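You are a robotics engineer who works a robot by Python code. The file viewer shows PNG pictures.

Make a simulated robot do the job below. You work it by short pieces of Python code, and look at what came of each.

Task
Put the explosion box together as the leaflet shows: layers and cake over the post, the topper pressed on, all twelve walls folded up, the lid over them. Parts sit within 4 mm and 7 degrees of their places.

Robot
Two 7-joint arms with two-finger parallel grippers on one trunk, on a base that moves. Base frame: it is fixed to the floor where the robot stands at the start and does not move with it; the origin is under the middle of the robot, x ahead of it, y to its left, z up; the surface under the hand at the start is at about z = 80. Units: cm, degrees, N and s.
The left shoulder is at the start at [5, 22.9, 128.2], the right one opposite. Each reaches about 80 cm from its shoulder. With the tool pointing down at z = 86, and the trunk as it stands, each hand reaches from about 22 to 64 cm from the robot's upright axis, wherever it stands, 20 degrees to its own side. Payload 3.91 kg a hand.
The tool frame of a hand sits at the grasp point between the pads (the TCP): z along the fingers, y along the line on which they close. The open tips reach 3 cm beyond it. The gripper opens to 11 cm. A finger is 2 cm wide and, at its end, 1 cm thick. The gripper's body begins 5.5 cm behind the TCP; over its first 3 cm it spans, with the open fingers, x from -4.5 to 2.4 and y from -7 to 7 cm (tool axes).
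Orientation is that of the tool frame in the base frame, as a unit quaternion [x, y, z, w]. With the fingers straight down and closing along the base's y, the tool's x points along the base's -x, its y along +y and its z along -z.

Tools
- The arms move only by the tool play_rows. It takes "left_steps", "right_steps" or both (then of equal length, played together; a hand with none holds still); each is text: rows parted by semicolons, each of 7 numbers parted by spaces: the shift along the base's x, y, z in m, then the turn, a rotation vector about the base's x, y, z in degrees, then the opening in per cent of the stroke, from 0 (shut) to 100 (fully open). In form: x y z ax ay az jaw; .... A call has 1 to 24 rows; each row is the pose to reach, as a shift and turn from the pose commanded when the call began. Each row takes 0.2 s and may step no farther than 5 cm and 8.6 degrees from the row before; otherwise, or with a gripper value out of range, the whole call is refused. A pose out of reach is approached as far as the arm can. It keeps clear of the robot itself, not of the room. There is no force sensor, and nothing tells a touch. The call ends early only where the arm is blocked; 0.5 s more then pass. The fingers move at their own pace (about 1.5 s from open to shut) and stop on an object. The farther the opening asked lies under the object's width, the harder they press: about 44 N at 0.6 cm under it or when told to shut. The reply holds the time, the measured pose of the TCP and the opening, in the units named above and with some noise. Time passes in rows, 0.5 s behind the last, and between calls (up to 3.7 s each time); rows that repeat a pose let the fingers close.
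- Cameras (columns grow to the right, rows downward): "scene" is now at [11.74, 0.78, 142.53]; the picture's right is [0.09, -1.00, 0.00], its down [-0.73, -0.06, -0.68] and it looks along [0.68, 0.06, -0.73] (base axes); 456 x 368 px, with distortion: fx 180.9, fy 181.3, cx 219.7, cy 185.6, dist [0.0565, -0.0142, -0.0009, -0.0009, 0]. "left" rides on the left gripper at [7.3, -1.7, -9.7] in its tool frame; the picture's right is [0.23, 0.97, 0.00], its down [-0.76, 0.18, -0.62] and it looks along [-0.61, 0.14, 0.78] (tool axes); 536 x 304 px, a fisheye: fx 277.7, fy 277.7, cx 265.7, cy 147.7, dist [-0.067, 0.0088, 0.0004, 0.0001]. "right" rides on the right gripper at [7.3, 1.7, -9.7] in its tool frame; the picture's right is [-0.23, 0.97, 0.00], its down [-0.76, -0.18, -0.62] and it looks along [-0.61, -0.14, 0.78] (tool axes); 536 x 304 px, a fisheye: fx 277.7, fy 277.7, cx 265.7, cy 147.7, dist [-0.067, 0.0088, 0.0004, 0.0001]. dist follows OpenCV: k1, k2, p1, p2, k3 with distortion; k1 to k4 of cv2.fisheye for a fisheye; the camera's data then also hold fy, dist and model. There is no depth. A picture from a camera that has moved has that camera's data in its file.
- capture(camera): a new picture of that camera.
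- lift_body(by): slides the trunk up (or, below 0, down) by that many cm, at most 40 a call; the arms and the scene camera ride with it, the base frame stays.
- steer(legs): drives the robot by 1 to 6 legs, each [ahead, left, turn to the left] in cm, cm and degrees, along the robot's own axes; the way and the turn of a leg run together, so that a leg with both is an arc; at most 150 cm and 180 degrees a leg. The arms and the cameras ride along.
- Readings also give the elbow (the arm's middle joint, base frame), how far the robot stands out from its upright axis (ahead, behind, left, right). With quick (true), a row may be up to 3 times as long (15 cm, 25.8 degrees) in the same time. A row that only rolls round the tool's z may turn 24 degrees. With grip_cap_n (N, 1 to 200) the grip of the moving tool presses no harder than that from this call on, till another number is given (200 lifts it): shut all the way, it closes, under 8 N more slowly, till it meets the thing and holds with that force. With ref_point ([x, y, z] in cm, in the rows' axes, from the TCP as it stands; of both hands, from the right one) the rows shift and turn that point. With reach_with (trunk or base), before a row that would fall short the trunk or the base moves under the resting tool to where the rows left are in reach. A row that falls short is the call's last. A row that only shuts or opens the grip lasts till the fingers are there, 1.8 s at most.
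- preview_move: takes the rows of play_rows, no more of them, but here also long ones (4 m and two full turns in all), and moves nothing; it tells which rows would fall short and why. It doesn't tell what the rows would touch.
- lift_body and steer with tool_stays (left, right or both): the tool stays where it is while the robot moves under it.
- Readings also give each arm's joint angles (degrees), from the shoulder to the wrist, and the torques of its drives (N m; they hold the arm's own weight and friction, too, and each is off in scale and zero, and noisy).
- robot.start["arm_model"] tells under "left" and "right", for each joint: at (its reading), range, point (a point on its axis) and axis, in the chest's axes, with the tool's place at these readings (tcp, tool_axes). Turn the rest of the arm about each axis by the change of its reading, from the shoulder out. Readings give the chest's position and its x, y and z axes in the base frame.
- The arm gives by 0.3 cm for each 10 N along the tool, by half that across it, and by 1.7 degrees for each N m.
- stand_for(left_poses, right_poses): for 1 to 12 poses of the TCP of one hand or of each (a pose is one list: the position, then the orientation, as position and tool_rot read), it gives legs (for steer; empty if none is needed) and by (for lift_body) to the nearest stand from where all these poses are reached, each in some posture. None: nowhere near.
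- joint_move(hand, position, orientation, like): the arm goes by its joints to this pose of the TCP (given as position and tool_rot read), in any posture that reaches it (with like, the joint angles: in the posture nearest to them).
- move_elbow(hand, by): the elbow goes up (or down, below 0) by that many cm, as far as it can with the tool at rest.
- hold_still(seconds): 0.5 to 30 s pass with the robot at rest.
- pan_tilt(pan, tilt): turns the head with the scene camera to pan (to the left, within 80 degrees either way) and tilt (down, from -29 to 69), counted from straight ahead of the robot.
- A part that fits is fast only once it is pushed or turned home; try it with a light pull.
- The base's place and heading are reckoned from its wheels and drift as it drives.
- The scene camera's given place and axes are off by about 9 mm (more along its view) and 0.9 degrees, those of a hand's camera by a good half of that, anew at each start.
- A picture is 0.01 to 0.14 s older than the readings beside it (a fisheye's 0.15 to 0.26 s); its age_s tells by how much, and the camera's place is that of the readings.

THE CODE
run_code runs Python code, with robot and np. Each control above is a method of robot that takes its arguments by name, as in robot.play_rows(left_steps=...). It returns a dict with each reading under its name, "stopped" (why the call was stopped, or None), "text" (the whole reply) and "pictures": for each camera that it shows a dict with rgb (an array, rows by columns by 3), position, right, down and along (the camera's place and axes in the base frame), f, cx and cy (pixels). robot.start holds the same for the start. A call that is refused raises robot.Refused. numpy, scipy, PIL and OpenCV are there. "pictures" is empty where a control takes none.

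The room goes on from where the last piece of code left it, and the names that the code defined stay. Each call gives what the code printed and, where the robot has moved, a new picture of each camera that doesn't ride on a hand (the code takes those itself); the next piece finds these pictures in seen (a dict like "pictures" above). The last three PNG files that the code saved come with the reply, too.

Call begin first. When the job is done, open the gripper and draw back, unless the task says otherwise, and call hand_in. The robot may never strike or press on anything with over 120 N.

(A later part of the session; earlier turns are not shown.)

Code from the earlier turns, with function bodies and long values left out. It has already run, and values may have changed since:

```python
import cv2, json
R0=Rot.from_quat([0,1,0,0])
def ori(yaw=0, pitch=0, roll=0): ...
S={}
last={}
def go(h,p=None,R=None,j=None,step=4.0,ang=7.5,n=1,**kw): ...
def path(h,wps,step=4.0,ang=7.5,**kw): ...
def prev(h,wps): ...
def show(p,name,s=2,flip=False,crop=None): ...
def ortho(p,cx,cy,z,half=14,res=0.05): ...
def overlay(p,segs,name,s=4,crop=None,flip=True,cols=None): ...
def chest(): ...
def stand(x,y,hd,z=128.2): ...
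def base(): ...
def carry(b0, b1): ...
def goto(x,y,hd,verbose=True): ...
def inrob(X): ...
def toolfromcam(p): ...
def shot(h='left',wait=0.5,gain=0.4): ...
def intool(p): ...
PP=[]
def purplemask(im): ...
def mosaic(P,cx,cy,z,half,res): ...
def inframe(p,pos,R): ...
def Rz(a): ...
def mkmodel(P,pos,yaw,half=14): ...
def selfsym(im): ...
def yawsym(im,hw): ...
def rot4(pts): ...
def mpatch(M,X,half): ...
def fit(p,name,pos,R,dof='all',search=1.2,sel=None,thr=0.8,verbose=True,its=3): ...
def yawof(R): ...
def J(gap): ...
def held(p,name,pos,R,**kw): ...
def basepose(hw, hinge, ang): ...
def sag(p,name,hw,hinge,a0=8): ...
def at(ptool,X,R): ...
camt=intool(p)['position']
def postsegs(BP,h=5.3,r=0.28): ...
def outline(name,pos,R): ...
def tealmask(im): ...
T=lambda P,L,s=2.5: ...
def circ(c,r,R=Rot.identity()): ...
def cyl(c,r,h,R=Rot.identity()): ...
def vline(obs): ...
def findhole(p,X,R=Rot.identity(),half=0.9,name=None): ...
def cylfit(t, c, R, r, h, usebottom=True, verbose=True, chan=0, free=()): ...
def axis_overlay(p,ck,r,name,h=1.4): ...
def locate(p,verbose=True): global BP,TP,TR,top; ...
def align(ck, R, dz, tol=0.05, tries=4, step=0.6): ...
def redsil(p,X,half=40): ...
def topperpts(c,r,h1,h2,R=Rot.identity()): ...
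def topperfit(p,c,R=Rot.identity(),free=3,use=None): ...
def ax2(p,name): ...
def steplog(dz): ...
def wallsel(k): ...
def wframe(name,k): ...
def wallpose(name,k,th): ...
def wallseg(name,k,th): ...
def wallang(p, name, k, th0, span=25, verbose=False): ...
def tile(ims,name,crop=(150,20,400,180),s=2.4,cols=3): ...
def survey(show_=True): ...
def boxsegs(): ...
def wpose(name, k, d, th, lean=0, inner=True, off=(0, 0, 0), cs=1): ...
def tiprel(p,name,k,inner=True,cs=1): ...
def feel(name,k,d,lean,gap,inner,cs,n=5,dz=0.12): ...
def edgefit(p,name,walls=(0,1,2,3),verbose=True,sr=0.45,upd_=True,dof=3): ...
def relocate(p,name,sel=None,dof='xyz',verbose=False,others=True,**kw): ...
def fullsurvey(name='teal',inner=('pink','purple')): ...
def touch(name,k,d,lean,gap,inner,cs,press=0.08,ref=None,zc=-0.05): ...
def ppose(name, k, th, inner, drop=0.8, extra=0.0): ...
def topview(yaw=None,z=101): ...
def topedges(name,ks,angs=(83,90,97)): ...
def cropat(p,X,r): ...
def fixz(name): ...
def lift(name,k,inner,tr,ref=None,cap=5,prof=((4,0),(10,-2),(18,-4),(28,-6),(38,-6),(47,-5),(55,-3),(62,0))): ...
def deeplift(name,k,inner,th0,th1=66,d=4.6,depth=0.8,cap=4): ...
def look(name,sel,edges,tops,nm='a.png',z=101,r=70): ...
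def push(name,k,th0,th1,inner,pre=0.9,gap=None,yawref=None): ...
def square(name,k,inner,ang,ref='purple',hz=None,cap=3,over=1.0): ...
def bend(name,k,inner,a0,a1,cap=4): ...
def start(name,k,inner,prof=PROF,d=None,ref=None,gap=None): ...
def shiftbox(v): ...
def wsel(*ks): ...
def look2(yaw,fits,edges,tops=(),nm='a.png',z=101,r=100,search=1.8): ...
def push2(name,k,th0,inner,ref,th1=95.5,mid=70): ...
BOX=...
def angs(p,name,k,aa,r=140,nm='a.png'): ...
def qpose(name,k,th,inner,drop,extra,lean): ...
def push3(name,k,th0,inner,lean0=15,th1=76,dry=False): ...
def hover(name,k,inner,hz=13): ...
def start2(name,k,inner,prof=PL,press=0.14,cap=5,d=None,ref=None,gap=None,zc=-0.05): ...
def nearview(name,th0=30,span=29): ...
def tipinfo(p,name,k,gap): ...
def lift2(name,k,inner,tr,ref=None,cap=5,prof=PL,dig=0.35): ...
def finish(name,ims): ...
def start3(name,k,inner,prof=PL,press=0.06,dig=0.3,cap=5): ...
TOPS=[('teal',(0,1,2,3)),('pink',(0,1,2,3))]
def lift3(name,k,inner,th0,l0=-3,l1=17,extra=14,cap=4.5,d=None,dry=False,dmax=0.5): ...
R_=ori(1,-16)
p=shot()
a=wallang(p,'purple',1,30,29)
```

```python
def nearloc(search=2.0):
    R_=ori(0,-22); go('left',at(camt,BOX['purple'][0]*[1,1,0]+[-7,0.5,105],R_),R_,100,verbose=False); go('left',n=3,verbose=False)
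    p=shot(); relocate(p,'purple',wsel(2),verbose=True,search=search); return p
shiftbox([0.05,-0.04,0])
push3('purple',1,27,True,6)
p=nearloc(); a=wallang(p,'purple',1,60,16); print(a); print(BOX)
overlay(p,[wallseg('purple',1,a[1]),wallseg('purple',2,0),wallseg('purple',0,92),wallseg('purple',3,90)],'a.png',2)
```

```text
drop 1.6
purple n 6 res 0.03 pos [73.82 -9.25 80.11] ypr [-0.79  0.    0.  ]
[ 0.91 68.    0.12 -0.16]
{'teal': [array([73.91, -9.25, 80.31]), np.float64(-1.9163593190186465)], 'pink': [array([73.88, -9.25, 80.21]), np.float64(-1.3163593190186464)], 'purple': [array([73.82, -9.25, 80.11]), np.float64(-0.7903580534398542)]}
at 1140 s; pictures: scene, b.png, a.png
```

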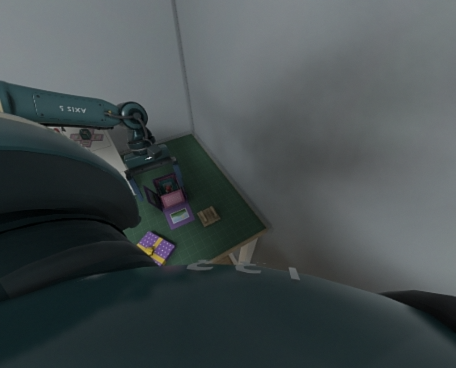

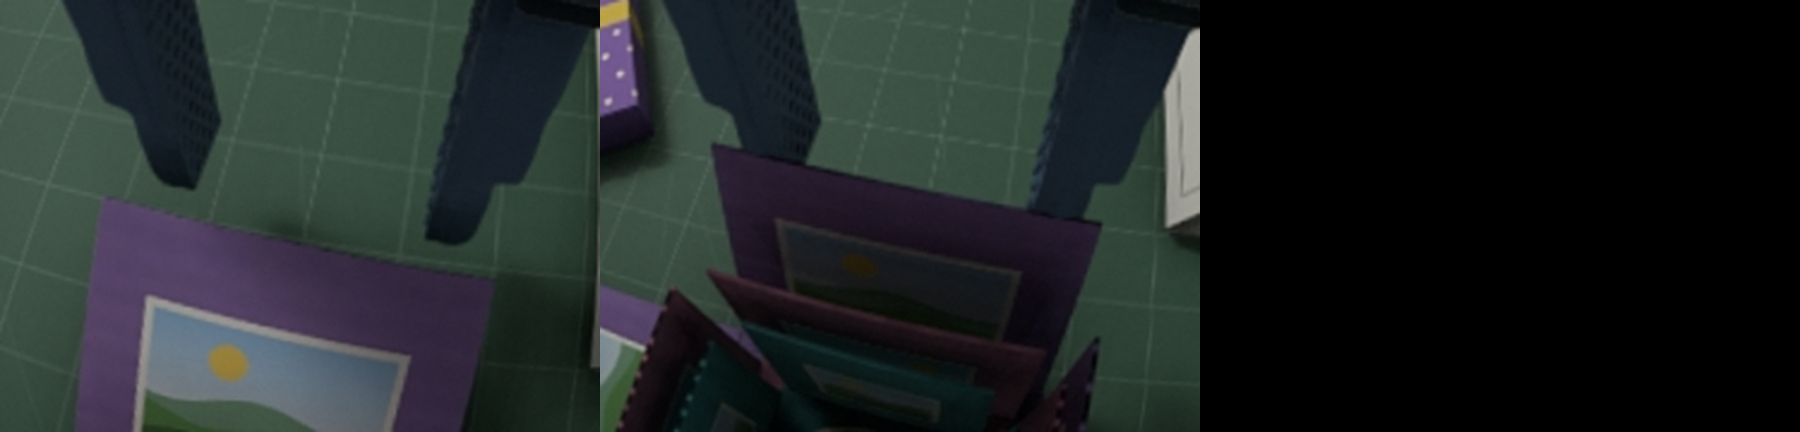

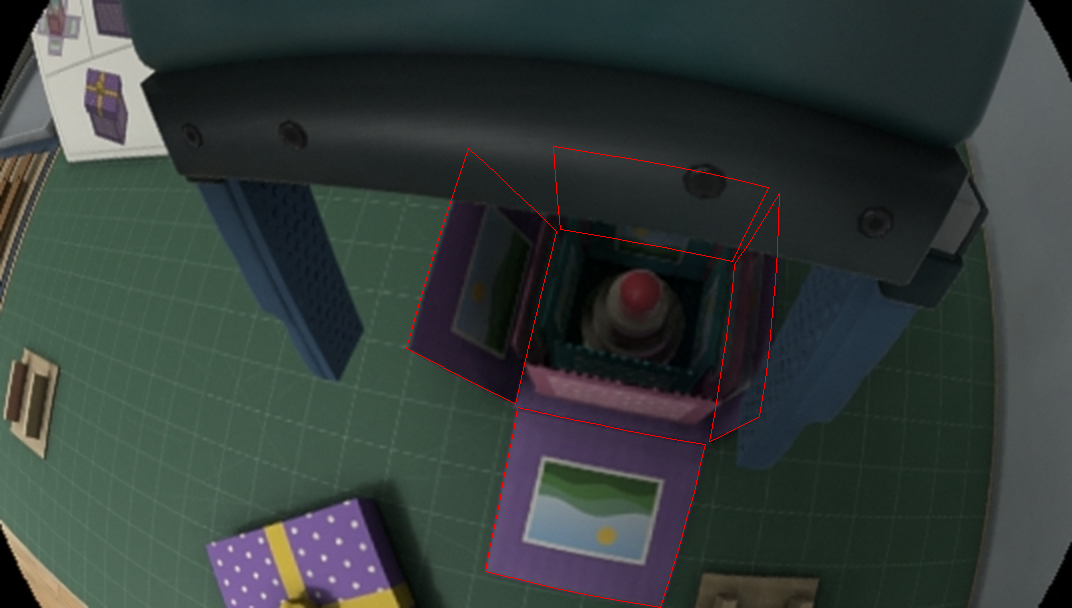

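```python
shiftbox([0.05,-0.03,0])
pp=push('purple',1,67,95.5,True,pre=0.6)
p=nearloc(); 
p=topview(0); o=[];c=[]
for n_,ks in TOPS+[('purple',(0,1,3))]:
    o1,c1=topedges(n_,ks,(83,90,97) if n_=='purple' else (90,)); o+=o1; c+=c1
overlay(p,o,'a.png',4,crop=cropat(p,BOX['teal'][0],140),cols=c)
print(BOX)
```

```text
purple n 6 res 0.03 pos [73.89 -9.23 80.12] ypr [-0.83  0.    0.  ]
{'teal': [array([73.99, -9.23, 80.32]), np.float64(-1.9605092583241501)], 'pink': [array([73.96, -9.23, 80.22]), np.float64(-1.36050925832415)], 'purple': [array([73.89, -9.23, 80.12]), np.float64(-0.8345079927453579)]}
at 1158 s; pictures: scene, a.png
```

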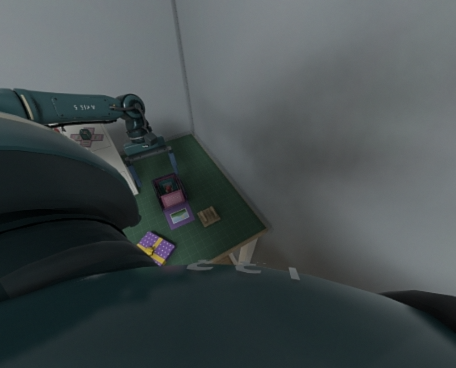

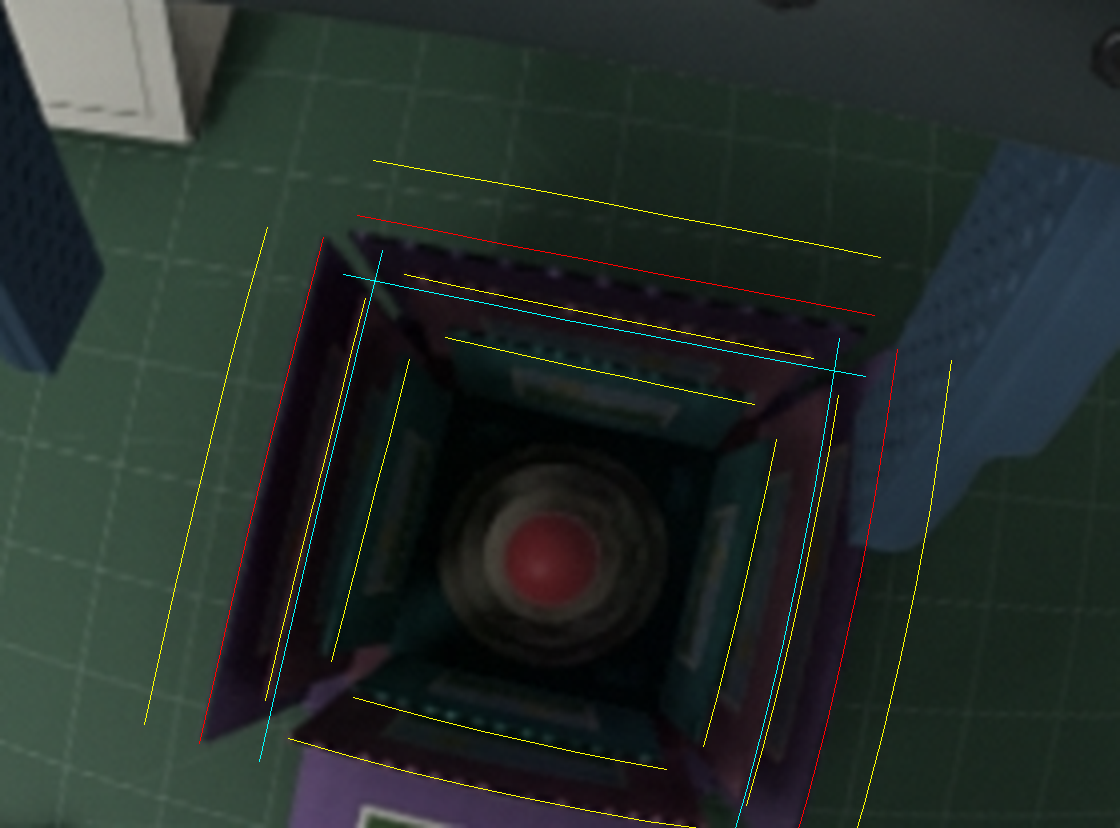

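```python
c=BOX['purple'][0]; R_=ori(-0.8,0)
go('left',at(np.array([0,0,3.]),[c[0],c[1],91.5],R_),R_,J(2.3),grip_cap_n=15,verbose=False); go('left',n=6,verbose=False)
print(last['left_finger_gap'])
go('left',at(np.array([0,0,3.]),[c[0],c[1],88.3],R_),R_,step=1.2,verbose=False); go('left',n=2,verbose=False)
p=shot(); print(p['est'][0]); relocate(p,'purple',wsel(2),verbose=True)
o=[wallseg('purple',2,0),wallseg('pink',2,90),wallseg('teal',2,90),wallseg('teal',1,90),wallseg('teal',3,90),wallseg('purple',1,90)]
overlay(p,o,'a.png',4,crop=(150,0,400,180))
```

```text
6.54
[74.01 -9.04 91.29]
fit failed 0
at 1164 s; pictures: scene, a.png
```

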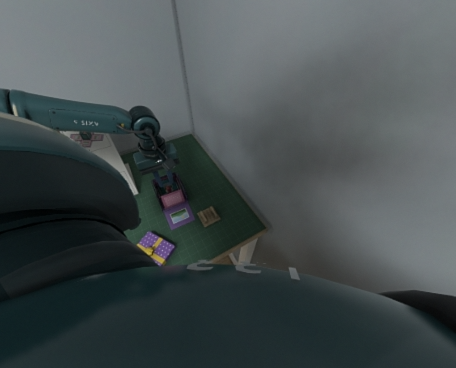

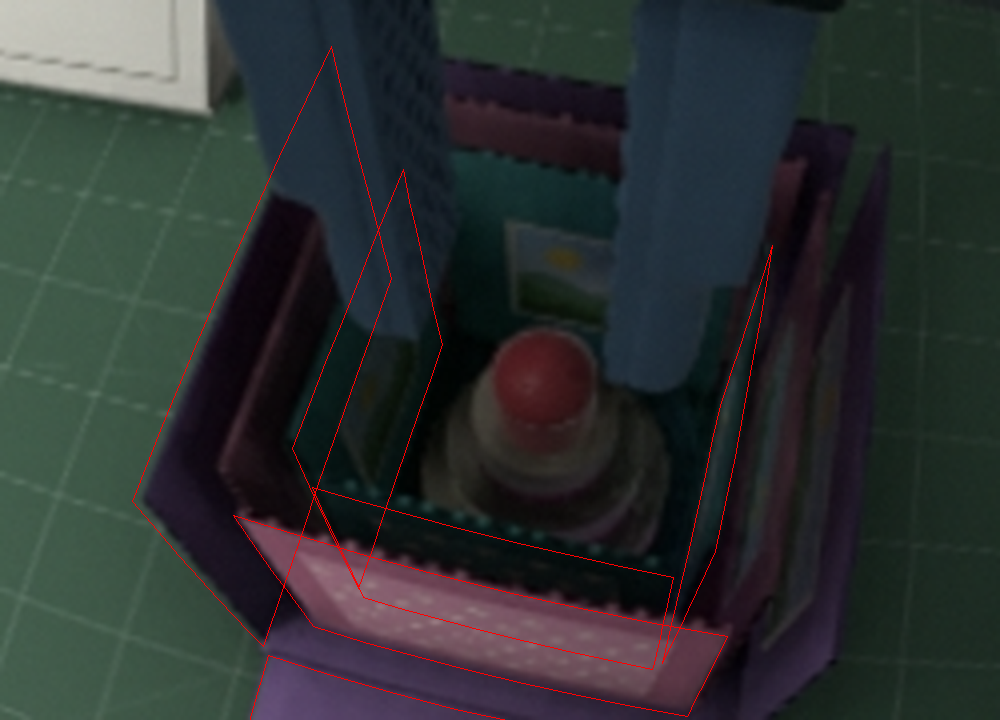

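```python
print(last['left_finger_gap'])
tp=topperfit(p,np.r_[c[:2],84.5],free=2)
go('left',at(np.array([0,0,3.]),[tp[0],tp[1],87.2],R_),R_,step=0.5,verbose=False); go('left',n=2,verbose=False)
p=shot(); print(p['est'][0],last['left_finger_gap']); tp=topperfit(p,np.r_[c[:2],84.5],free=2)
show(p,'a.png',4,flip=True,crop=(150,0,400,180))
```

```text
2.3
topper [74.07 -9.18 84.5 ] res 0.55
[73.95 -9.21 90.18] 2.3
topper [73.87 -9.1  84.5 ] res 0.96
at 1166 s; pictures: scene, a.png
```

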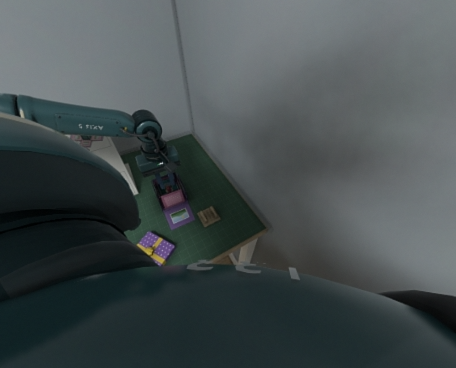

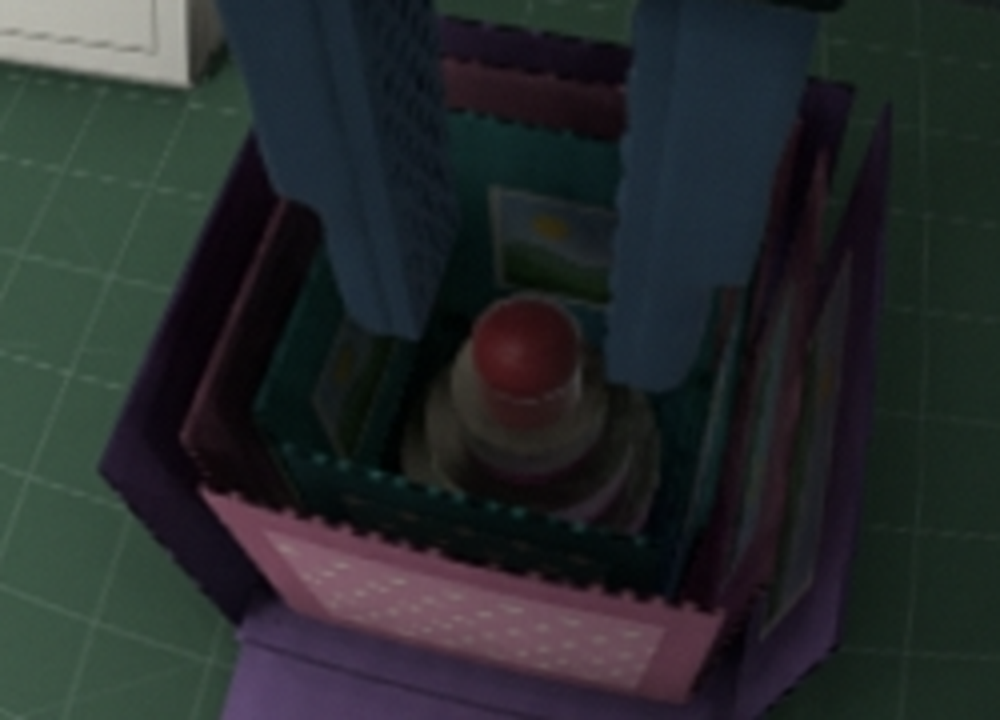

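```python
P0=at(np.array([0,0,3.]),[73.95,-9.22,84.95],R_)
go('left',P0,R_,step=0.6,verbose=False); go('left',n=2,verbose=False)
go('left',j=J(0.8),verbose=False); print('gap',last['left_finger_gap'])
p1=shot(gain=0)
D=np.array([7.5,-2.8,0])
path('left',[(P0+[0,0,0.4],R_,None),(P0+[0,0,0.4]+D*[0.5,0,0],R_,None),(P0+[0,0,0.4]+D,R_,None),(P0+D+[0,0,0.0],R_,None)],step=0.8,verbose=False)
p2=shot(gain=0); shiftbox(D)
go('left',j=J(2.3),verbose=False)
go('left',S['left']['p']+[0,0,5],step=1,verbose=False)
p3=shot()
tile([p1,p2,p3],'b.png',crop=(150,0,400,180))
p=nearloc()
def checktop(ks=(0,1,3),yaw=0,nm='a.png'):
    p=topview(yaw); o=[];c=[]
    for n_,kk in TOPS+[('purple',ks)]:
        o1,c1=topedges(n_,kk,(83,90,97) if n_=='purple' else (90,)); o+=o1; c+=c1
    overlay(p,o,nm,3.5,crop=cropat(p,BOX['teal'][0],150),cols=c); return p
p=checktop(); print(BOX)
```

```text
gap 1.56
purple n 6 res 0.05 pos [ 81.29 -12.17  80.15] ypr [-0.97  0.    0.  ]
{'teal': [array([ 81.38, -12.17,  80.35]), np.float64(-2.092069190333275)], 'pink': [array([ 81.35, -12.17,  80.25]), np.float64(-1.4920691903332748)], 'purple': [array([ 81.29, -12.17,  80.15]), np.float64(-0.9660679247544826)]}
at 1179 s; pictures: scene, b.png, a.png
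```

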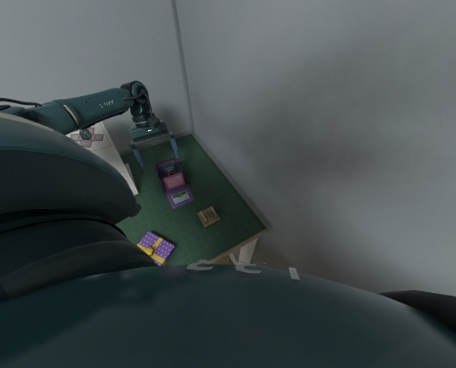

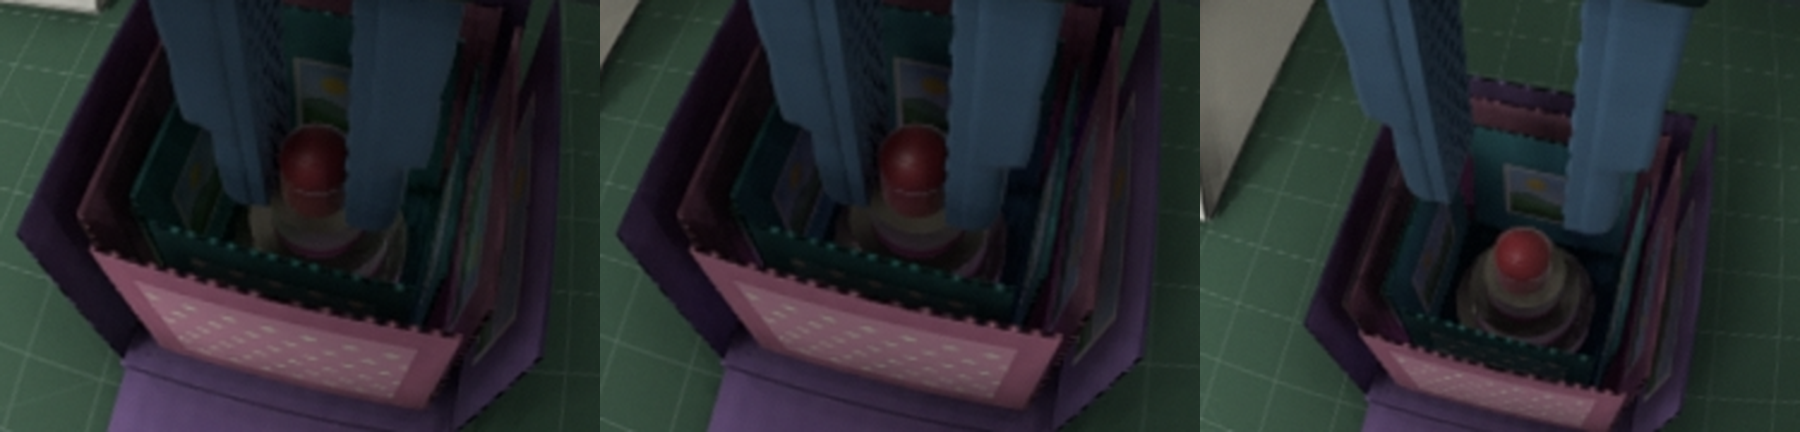

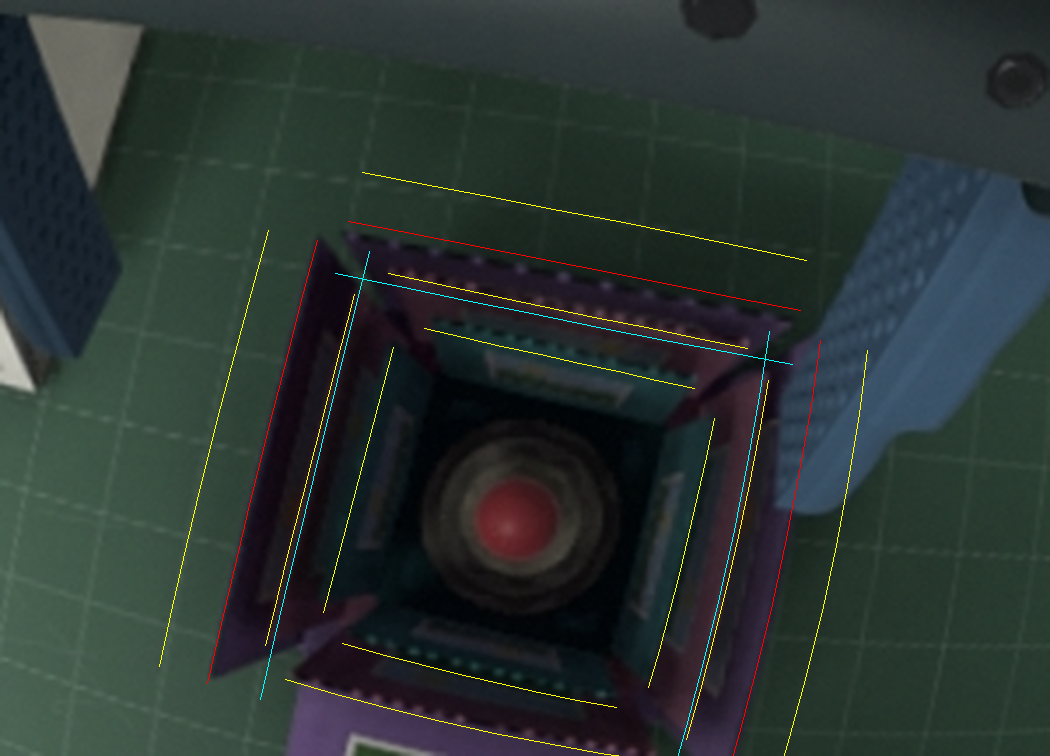

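```python
pRef=p; cRef=BOX['purple'][0].copy(); yRef=BOX['purple'][1]
def boxim(p,c,yw,z,half=5.5,res=0.04):
    q=inframe(p,np.r_[c[:2],cRef[2]],Rz(yw)); a=ortho(q,0,0,z,half,res).astype(np.float32); return a
def toploc(p,upd=True):
    # match the dotted/striped top edges of the standing walls and the topper
    c=BOX['purple'][0].copy(); yw=BOX['purple'][1]
    def feat(a):
        g=np.log(a+6); g=cv2.GaussianBlur(g,(0,0),1.2)-cv2.GaussianBlur(g,(0,0),8); return g
    best=None
    A=feat(boxim(pRef,cRef,yRef,7.3))[25:-75,25:-70]   # skip the near side and the finger
    for dy in np.arange(-4,4.1,0.5):
        B=feat(boxim(p,c,yw+dy,7.3,half=7.5)); m=cv2.matchTemplate(B,A,cv2.TM_CCOEFF_NORMED); i,j=np.unravel_index(m.argmax(),m.shape)
        if best is None or m.max()>best[0]: best=(m.max(),dy,-(i-75)*0.04,-(j-75)*0.04)
    s,dy,dx_,dy_=best; v=Rz(yw+dy).apply([dx_,dy_,0]); print('toploc score',round(float(s),2),'shift',v,'dyaw',dy)
    if upd:
        for n in BOX: BOX[n][0]=BOX[n][0]+v; BOX[n][1]+=dy
toploc(p,False)
hover('purple',2,False,10)
start3('purple',2,False)
p=topview(0); toploc(p); p=checktop(); toploc(p); print(BOX)
p,a=nearview('purple'); print(a)
```

```text
toploc score 1.0 shift [0. 0. 0.] dyaw 0.0
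touch [ 5.4   0.06 -0.06] dtq [-0.39 -0.45 -0.75 -0.33]
dug [ 5.44  0.02 -0.04] dtq [-1.53 -1.87 -1.37 -1.24] gap 8.3
gap 8.3 7.19 width 8.33
SLIPPED
toploc score 0.93 shift [ 0.2 -0.   0. ] dyaw -0.5
toploc score 0.96 shift [ 0.08 -0.    0.  ] dyaw 0.5
{'teal': [array([ 81.73, -12.1 ,  80.15]), np.float64(-1.6759495303746887)], 'pink': [array([ 81.7 , -12.1 ,  80.05]), np.float64(-1.0759495303746887)], 'purple': [array([ 81.64, -12.1 ,  79.95]), np.float64(-0.549948264795896)]}
[0.96 3.   0.04 0.  ]
at 1200 s; pictures: scene, b.png, a.png, c.png
```

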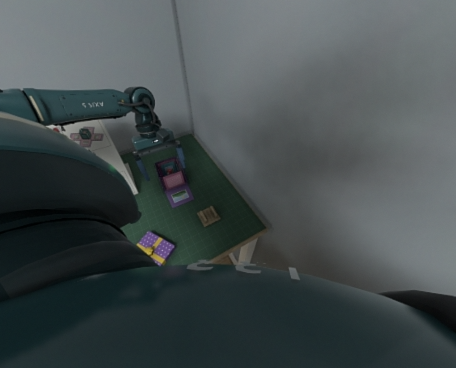

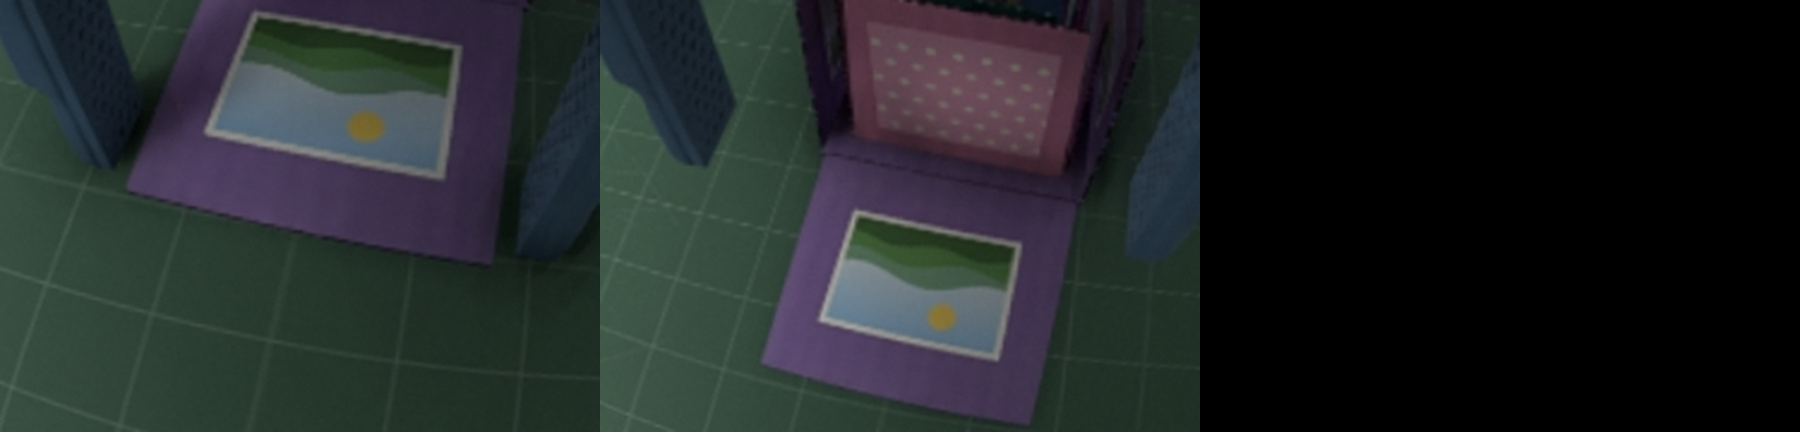

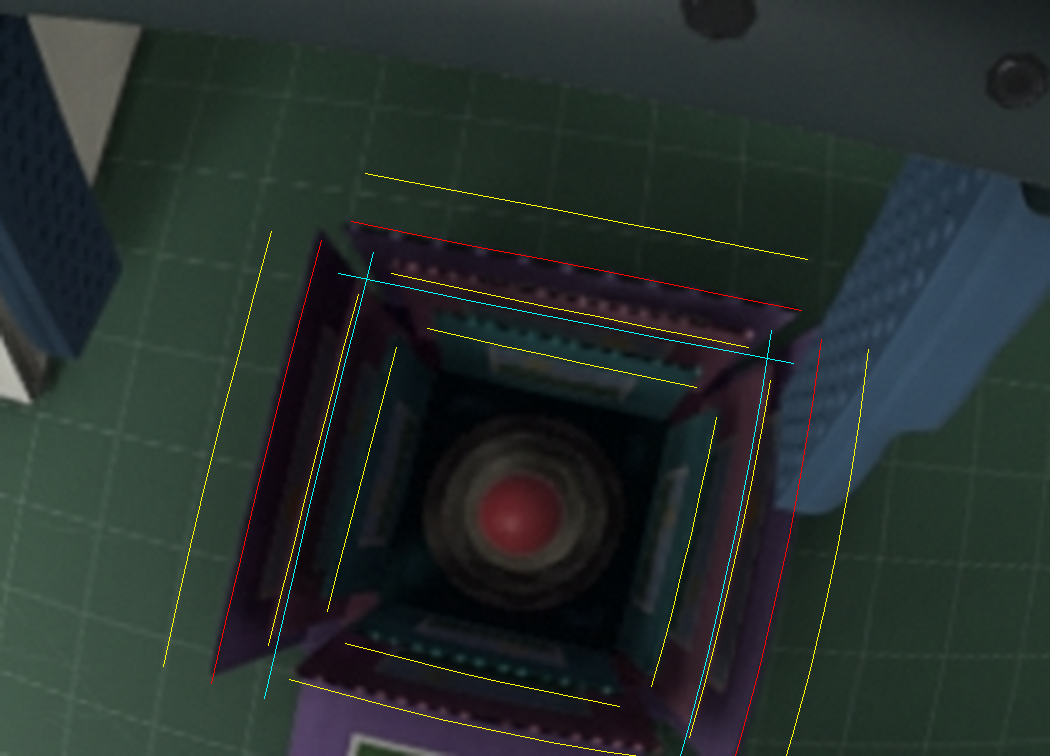

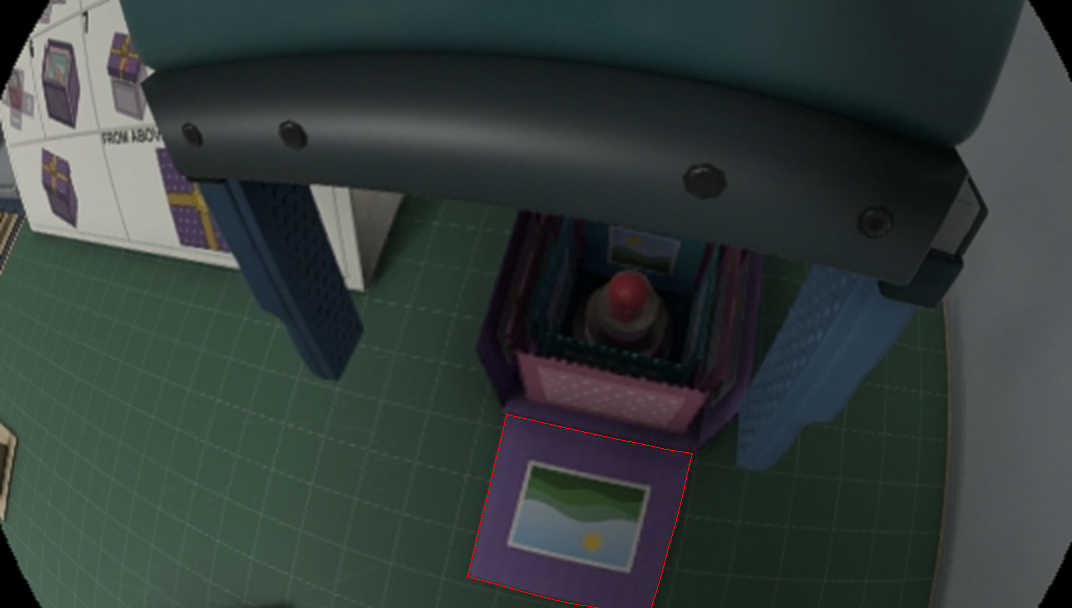

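```python
for n,o in dict(teal=0.2,pink=0.1,purple=0).items(): BOX[n][0][2]=80.1+o
PF=((11,-3),(24,-7),(37,-7),(48,-4),(56,0))
hover('purple',2,False,10)
start3('purple',2,False,prof=PF,press=0.04,dig=0.35,cap=4)
for n,o in dict(teal=0.2,pink=0.1,purple=0).items(): BOX[n][0][2]=80.13+o
p=topview(0); toploc(p); p=checktop(); toploc(p); print(BOX)
p,a=nearview('purple'); print(a)
```

```text
touch [ 5.42  0.06 -0.05] dtq [-1.11 -0.2  -1.21  0.44]
dug [ 5.56  0.02 -0.06] dtq [-1.95 -1.55 -2.13 -1.15] gap 8.34
gap 8.34 7.26 width 8.32
SLIPPED
toploc score 0.94 shift [0.08 0.08 0.  ] dyaw -0.5
toploc score 0.96 shift [-0.   -0.04  0.  ] dyaw 0.0
{'teal': [array([ 81.93, -12.07,  80.33]), np.float64(-2.09833632280779)], 'pink': [array([ 81.9 , -12.07,  80.23]), np.float64(-1.49833632280779)], 'purple': [array([ 81.84, -12.08,  80.13]), np.float64(-0.9723350572289973)]}
[ 0.96  5.    0.08 -0.12]
at 1220 s; pictures: scene, b.png, a.png, c.png
```

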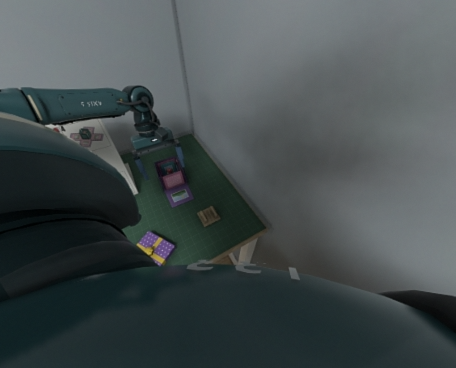

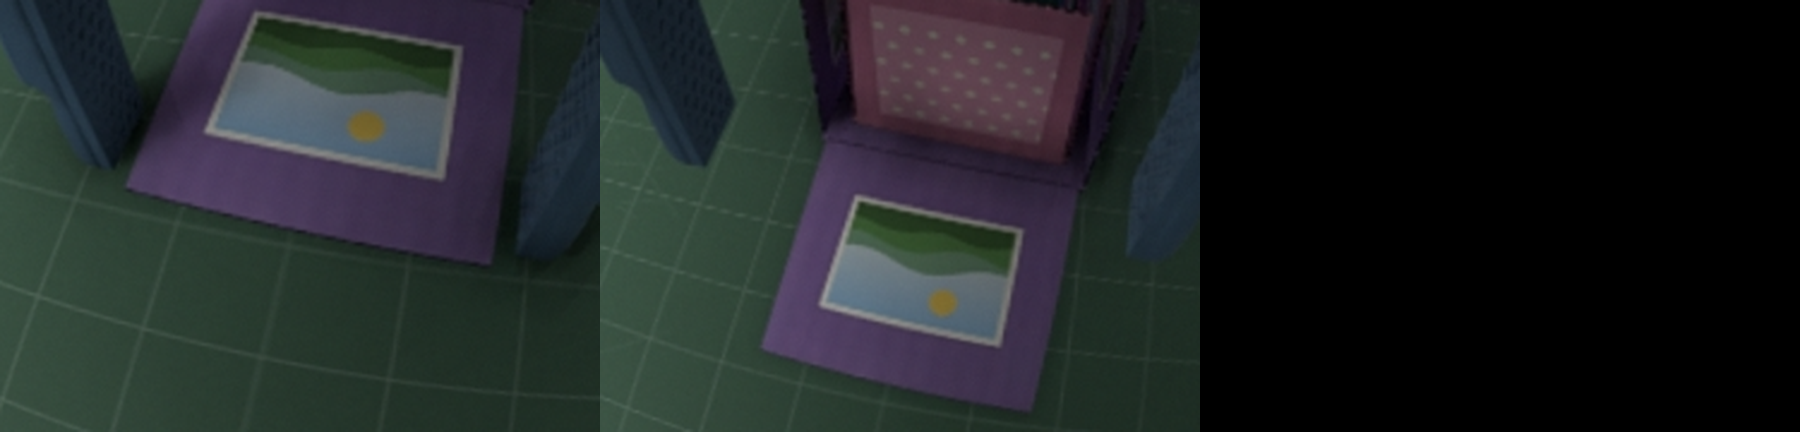

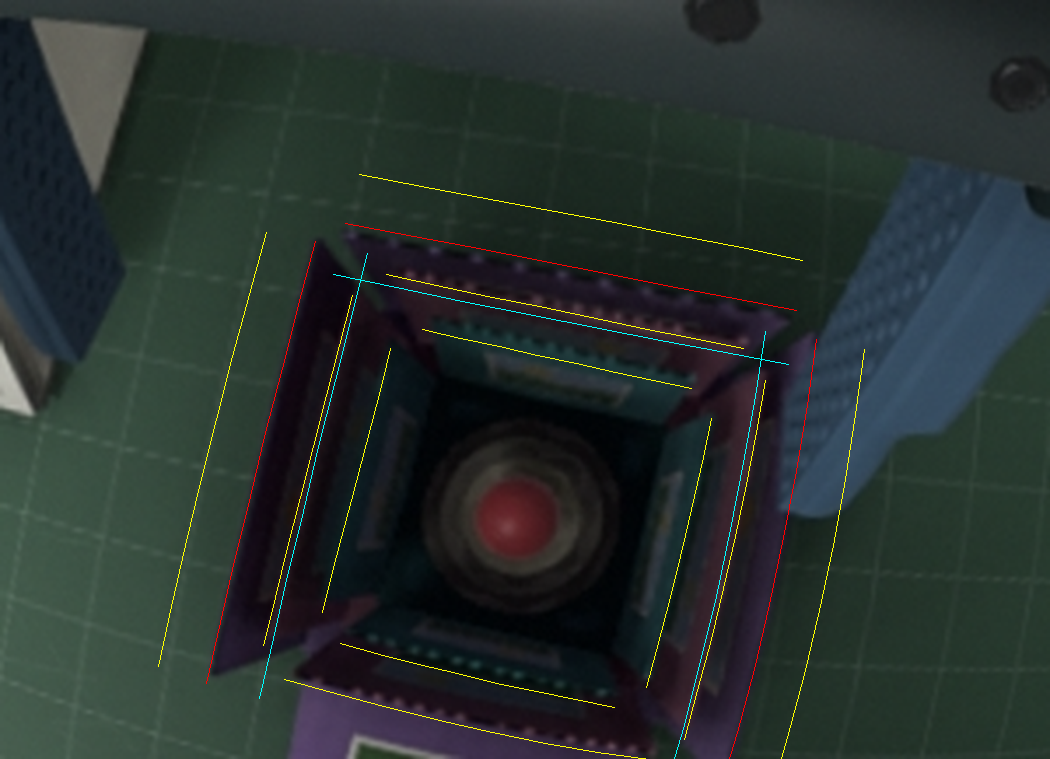

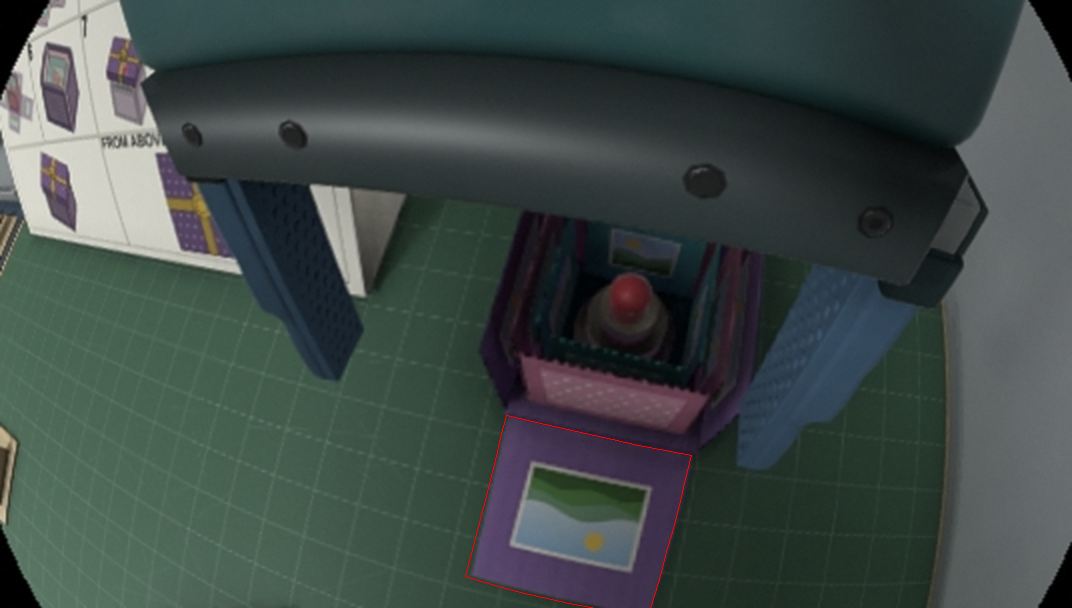

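```python
for n,o in dict(teal=0.2,pink=0.1,purple=0).items(): BOX[n][0][2]=79.97+o
shiftbox([0.1,0,0])
lift3('purple',2,False,3.5,l0=0,l1=22,extra=10,d=5.6,dry=True)
lift3('purple',2,False,3.5,l0=0,l1=22,extra=10,d=5.6)
for n,o in dict(teal=0.2,pink=0.1,purple=0).items(): BOX[n][0][2]=80.13+o
go('left',S['left']['p']+[0,0,3],verbose=False)
p=topview(0); toploc(p); p=checktop(); toploc(p); print(BOX)
p,a=nearview('purple'); print(a)
```

```text
every row is in reach
seen [ 0.95 -0.5   0.16  0.04] dep 0.34
gap 8.28 7.24 width 8.31
toploc score 0.9 shift [0.32 0.03 0.  ] dyaw 0.0
toploc score 0.94 shift [ 0.04 -0.04  0.  ] dyaw 0.0
{'teal': [array([ 82.39, -12.08,  80.33]), np.float64(-2.09833632280779)], 'pink': [array([ 82.36, -12.08,  80.23]), np.float64(-1.49833632280779)], 'purple': [array([ 82.3 , -12.08,  80.13]), np.float64(-0.9723350572289973)]}
[ 0.96  1.    0.2  -0.04]
at 1238 s; pictures: scene, b.png, a.png, c.png
```

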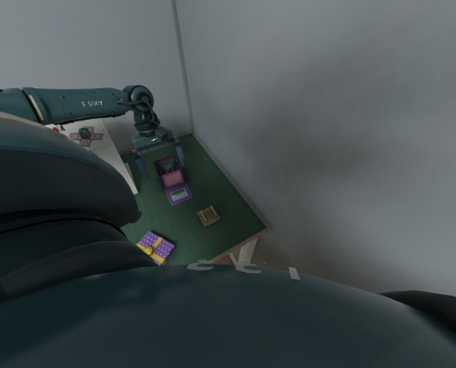

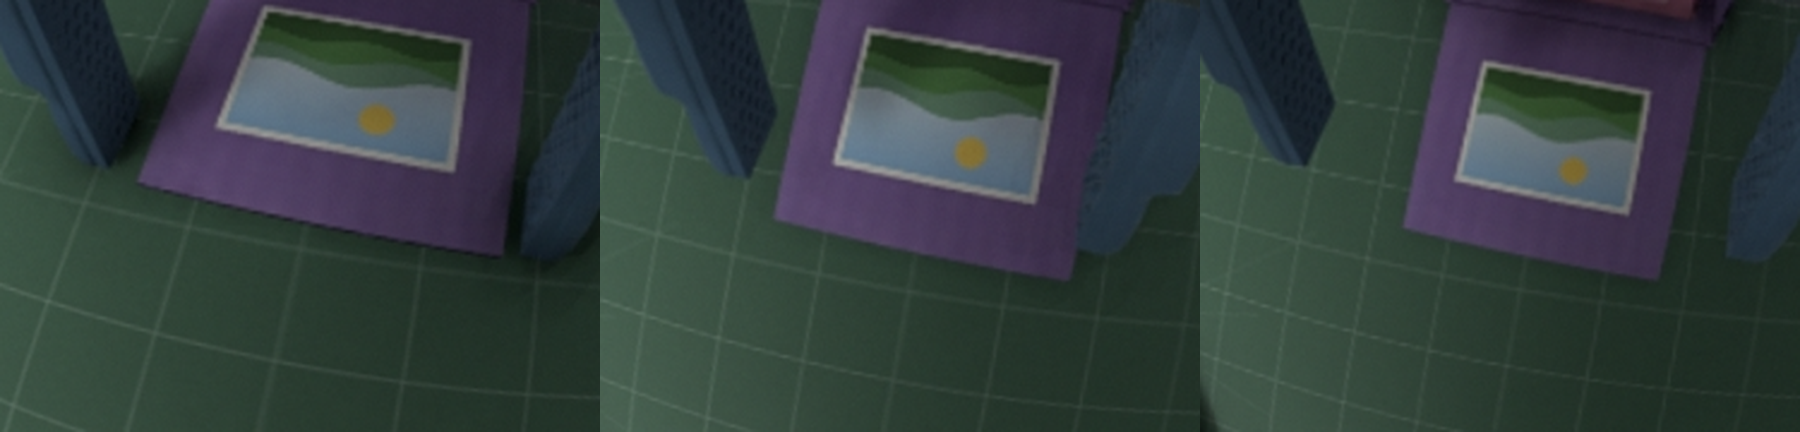

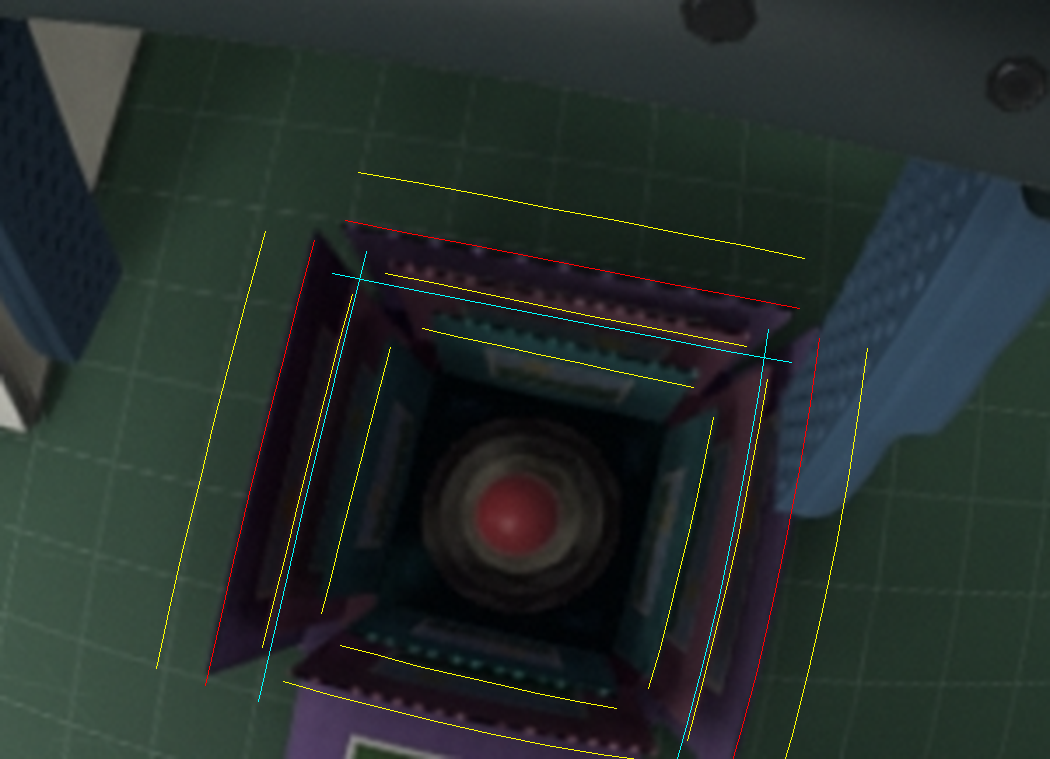

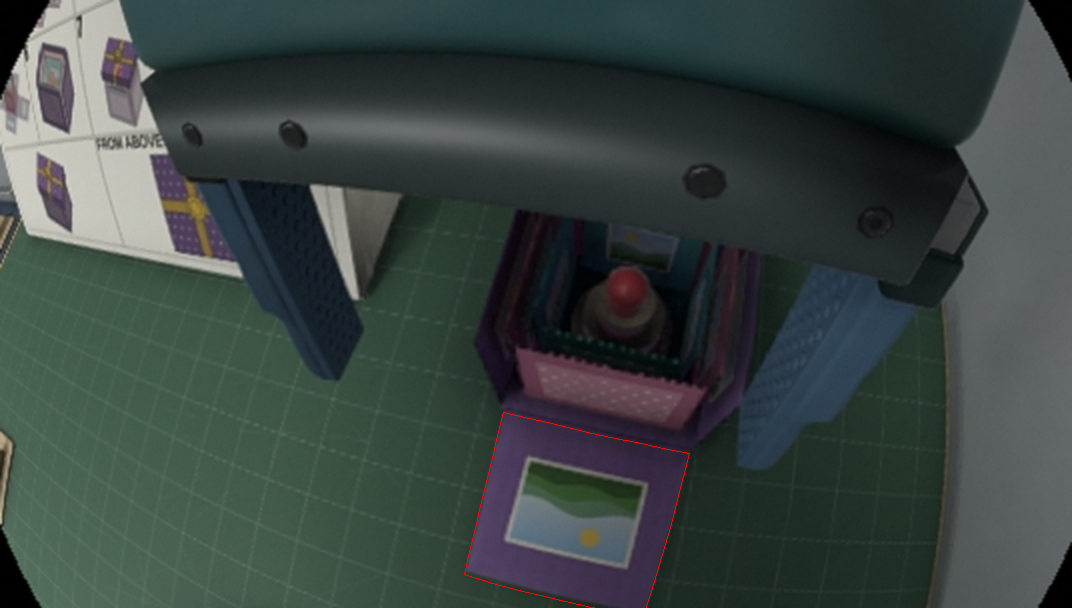

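```python
shiftbox([0.15,0,0])
for n,o in dict(teal=0.2,pink=0.1,purple=0).items(): BOX[n][0][2]=80.05+o
hover('purple',2,False,10)
go('left',*wpose('purple',2,5.42,0,0,False,(0,0,1.2)),step=2,verbose=False); go('left',n=3,verbose=False)
p=shot(); relocate(p,'purple',wallsel(2),verbose=True)
ypr=lambda R:(R*R0.inv()).as_euler('ZYX',degrees=True)
def rep(tag):
    p=shot(gain=0,wait=0.3); f=fit(p,'purple',BOX['purple'][0],Rz(BOX['purple'][1]),'all',sel=wallsel(2),thr=0.7,verbose=False)
    pc,Rc=toolfromcam(p) if False else p['est']
    print(tag,'cmdz',round(S['left']['p'][2],2),'est',p['est'][0],ypr(p['est'][1]),'card',f[1].as_euler('ZYX',degrees=True),'tq',np.array(last['left_joint torques'])); return p
go('left',*wpose('purple',2,5.42,0,0,False,(0,0,0.3)),step=0.3,verbose=False)
PP=[rep('0.3')]
for i in range(6):
    go('left',S['left']['p']-[0,0,0.13],verbose=False); PP.append(rep(str(i)))
go('left',S['left']['p']+[0,0,0.78],step=0.3,verbose=False); PP.append(rep('up'))
```

```text
purple n 6 res 0.03 pos [ 82.48 -12.03  80.1 ] ypr [-1.05  0.    0.  ]
Traceback (most recent call last):
  File "code158", line 12, in <module>
    PP=[rep('0.3')]
        ~~~^^^^^^^
  File "code158", line 8, in rep
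    p=shot(gain=0,wait=0.3); f=fit(p,'purple',BOX['purple'][0],Rz(BOX['purple'][1]),'all',sel=wallsel(2),thr=0.7,verbose=False)
  File "code29", line 7, in shot
    p=snap(h,wait); pc,Rc=toolfromcam(p); pm,Rm=p['meas']
  File "code15", line 4, in snap
    if wait: upd(robot.hold_still(seconds=wait))
                 ~~~~~~~~~~~~~~~~^^^^^^^^^^^^^^
Refused: 0.3 is not a number from 0.5 to 30
at 1243 s; pictures: scene
```

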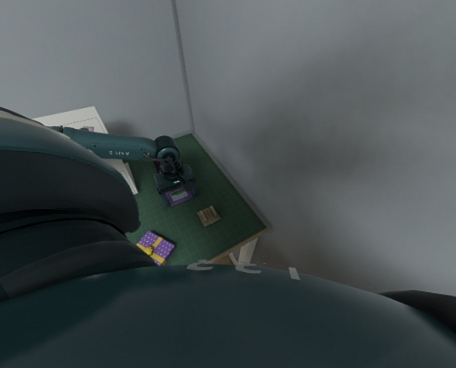

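```python
def rep(tag):
    p=shot(gain=0,wait=0.5); f=fit(p,'purple',BOX['purple'][0],Rz(BOX['purple'][1]),'all',sel=wallsel(2),thr=0.7,verbose=False)
    print(tag,'cmdz',round(S['left']['p'][2],2),'est',p['est'][0],ypr(p['est'][1]),'card',f[1].as_euler('ZYX',degrees=True),'tq',np.array(last['left_joint torques'])); return p
PP=[rep('0.3')]
for i in range(6):
    go('left',S['left']['p']-[0,0,0.13],verbose=False); PP.append(rep(str(i)))
go('left',S['left']['p']+[0,0,0.78],step=0.3,verbose=False); PP.append(rep('up'))
```

```text
0.3 cmdz 83.4 est [ 71.5  -11.85  83.41] [-0.81  0.16  0.05] card [-1.02 -0.01 -0.03] tq [7.3  7.94 6.23 1.69 0.1  0.2  0.02]
0 cmdz 83.27 est [ 71.54 -11.84  83.38] [-0.8   0.13  0.09] card [-1.   -0.03 -0.  ] tq [7.13 7.24 6.12 1.67 0.1  0.23 0.02]
1 cmdz 83.14 est [ 71.47 -11.8   83.18] [-0.77  0.15  0.08] card [-0.97 -0.03 -0.09] tq [7.15 7.56 6.09 1.73 0.1  0.23 0.02]
2 cmdz 83.01 est [ 71.48 -11.75  83.04] [-0.81  0.13  0.08] card [-1.01 -0.15  0.06] tq [7.2  7.26 6.18 1.79 0.08 0.26 0.03]
3 cmdz 82.88 est [ 71.49 -11.77  82.95] [-0.83  0.17 -0.04] card [-1.01 -0.03  0.  ] tq [ 6.97  7.67  5.99  1.5  -0.03  0.2   0.04]
4 cmdz 82.75 est [ 71.49 -11.77  82.9 ] [-0.83  0.08 -0.04] card [-0.98 -0.02 -0.  ] tq [6.16 6.99 5.27 1.29 0.01 0.05 0.06]
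5 cmdz 82.62 est [ 71.49 -11.77  82.87] [-0.83  0.07 -0.04] card [-0.98 -0.04 -0.02] tq [ 5.9   6.66  4.86  1.09 -0.06 -0.09  0.05]
up cmdz 83.4 est [ 71.48 -11.83  83.41] [-0.81  0.1   0.08] card [-1.03 -0.11 -0.03] tq [7.11 7.1  6.18 1.86 0.07 0.2  0.03]
at 1251 s; pictures: scene
```

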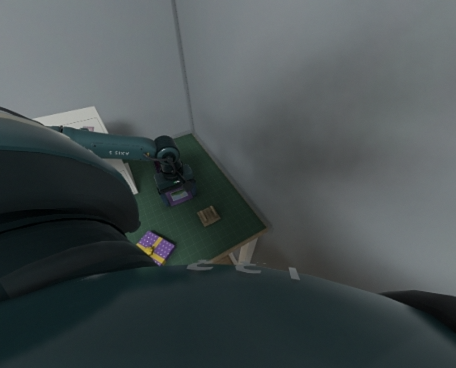

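```python
PR=((6,-7.4),(14,-14.8),(24,-20),(34,-21),(42,-18))
prev('left',[wpose('purple',2,5.4,t,l,False) for t,l in PR])
start3('purple',2,False,prof=PR,press=0.05,dig=0.3,cap=5)
for n,o in dict(teal=0.2,pink=0.1,purple=0).items(): BOX[n][0][2]=80.13+o
go('left',S['left']['p']+[0,0,6],verbose=False)
p=topview(0); toploc(p); p=checktop(); toploc(p); print(BOX)
p,a=nearview('purple'); print(a)
```

```text
every row is in reach
touch [ 5.47  0.03 -0.07] dtq [-0.07  0.49 -0.06  0.26]
dug [ 5.52  0.03 -0.05] dtq [-2.09 -1.27 -1.23 -0.79] gap 8.28
gap 8.28 7.47 width 8.32
SLIPPED
toploc score 0.91 shift [ 0.56 -0.05  0.  ] dyaw 0.0
toploc score 0.95 shift [0.12 0.04 0.  ] dyaw 0.0
{'teal': [array([ 83.22, -12.08,  80.33]), np.float64(-2.113174670027697)], 'pink': [array([ 83.19, -12.08,  80.23]), np.float64(-1.5131746700276971)], 'purple': [array([ 83.13, -12.08,  80.13]), np.float64(-0.9871734044489043)]}
[ 0.97  5.    0.08 -0.04]
at 1272 s; pictures: scene, b.png, a.png, c.png
```

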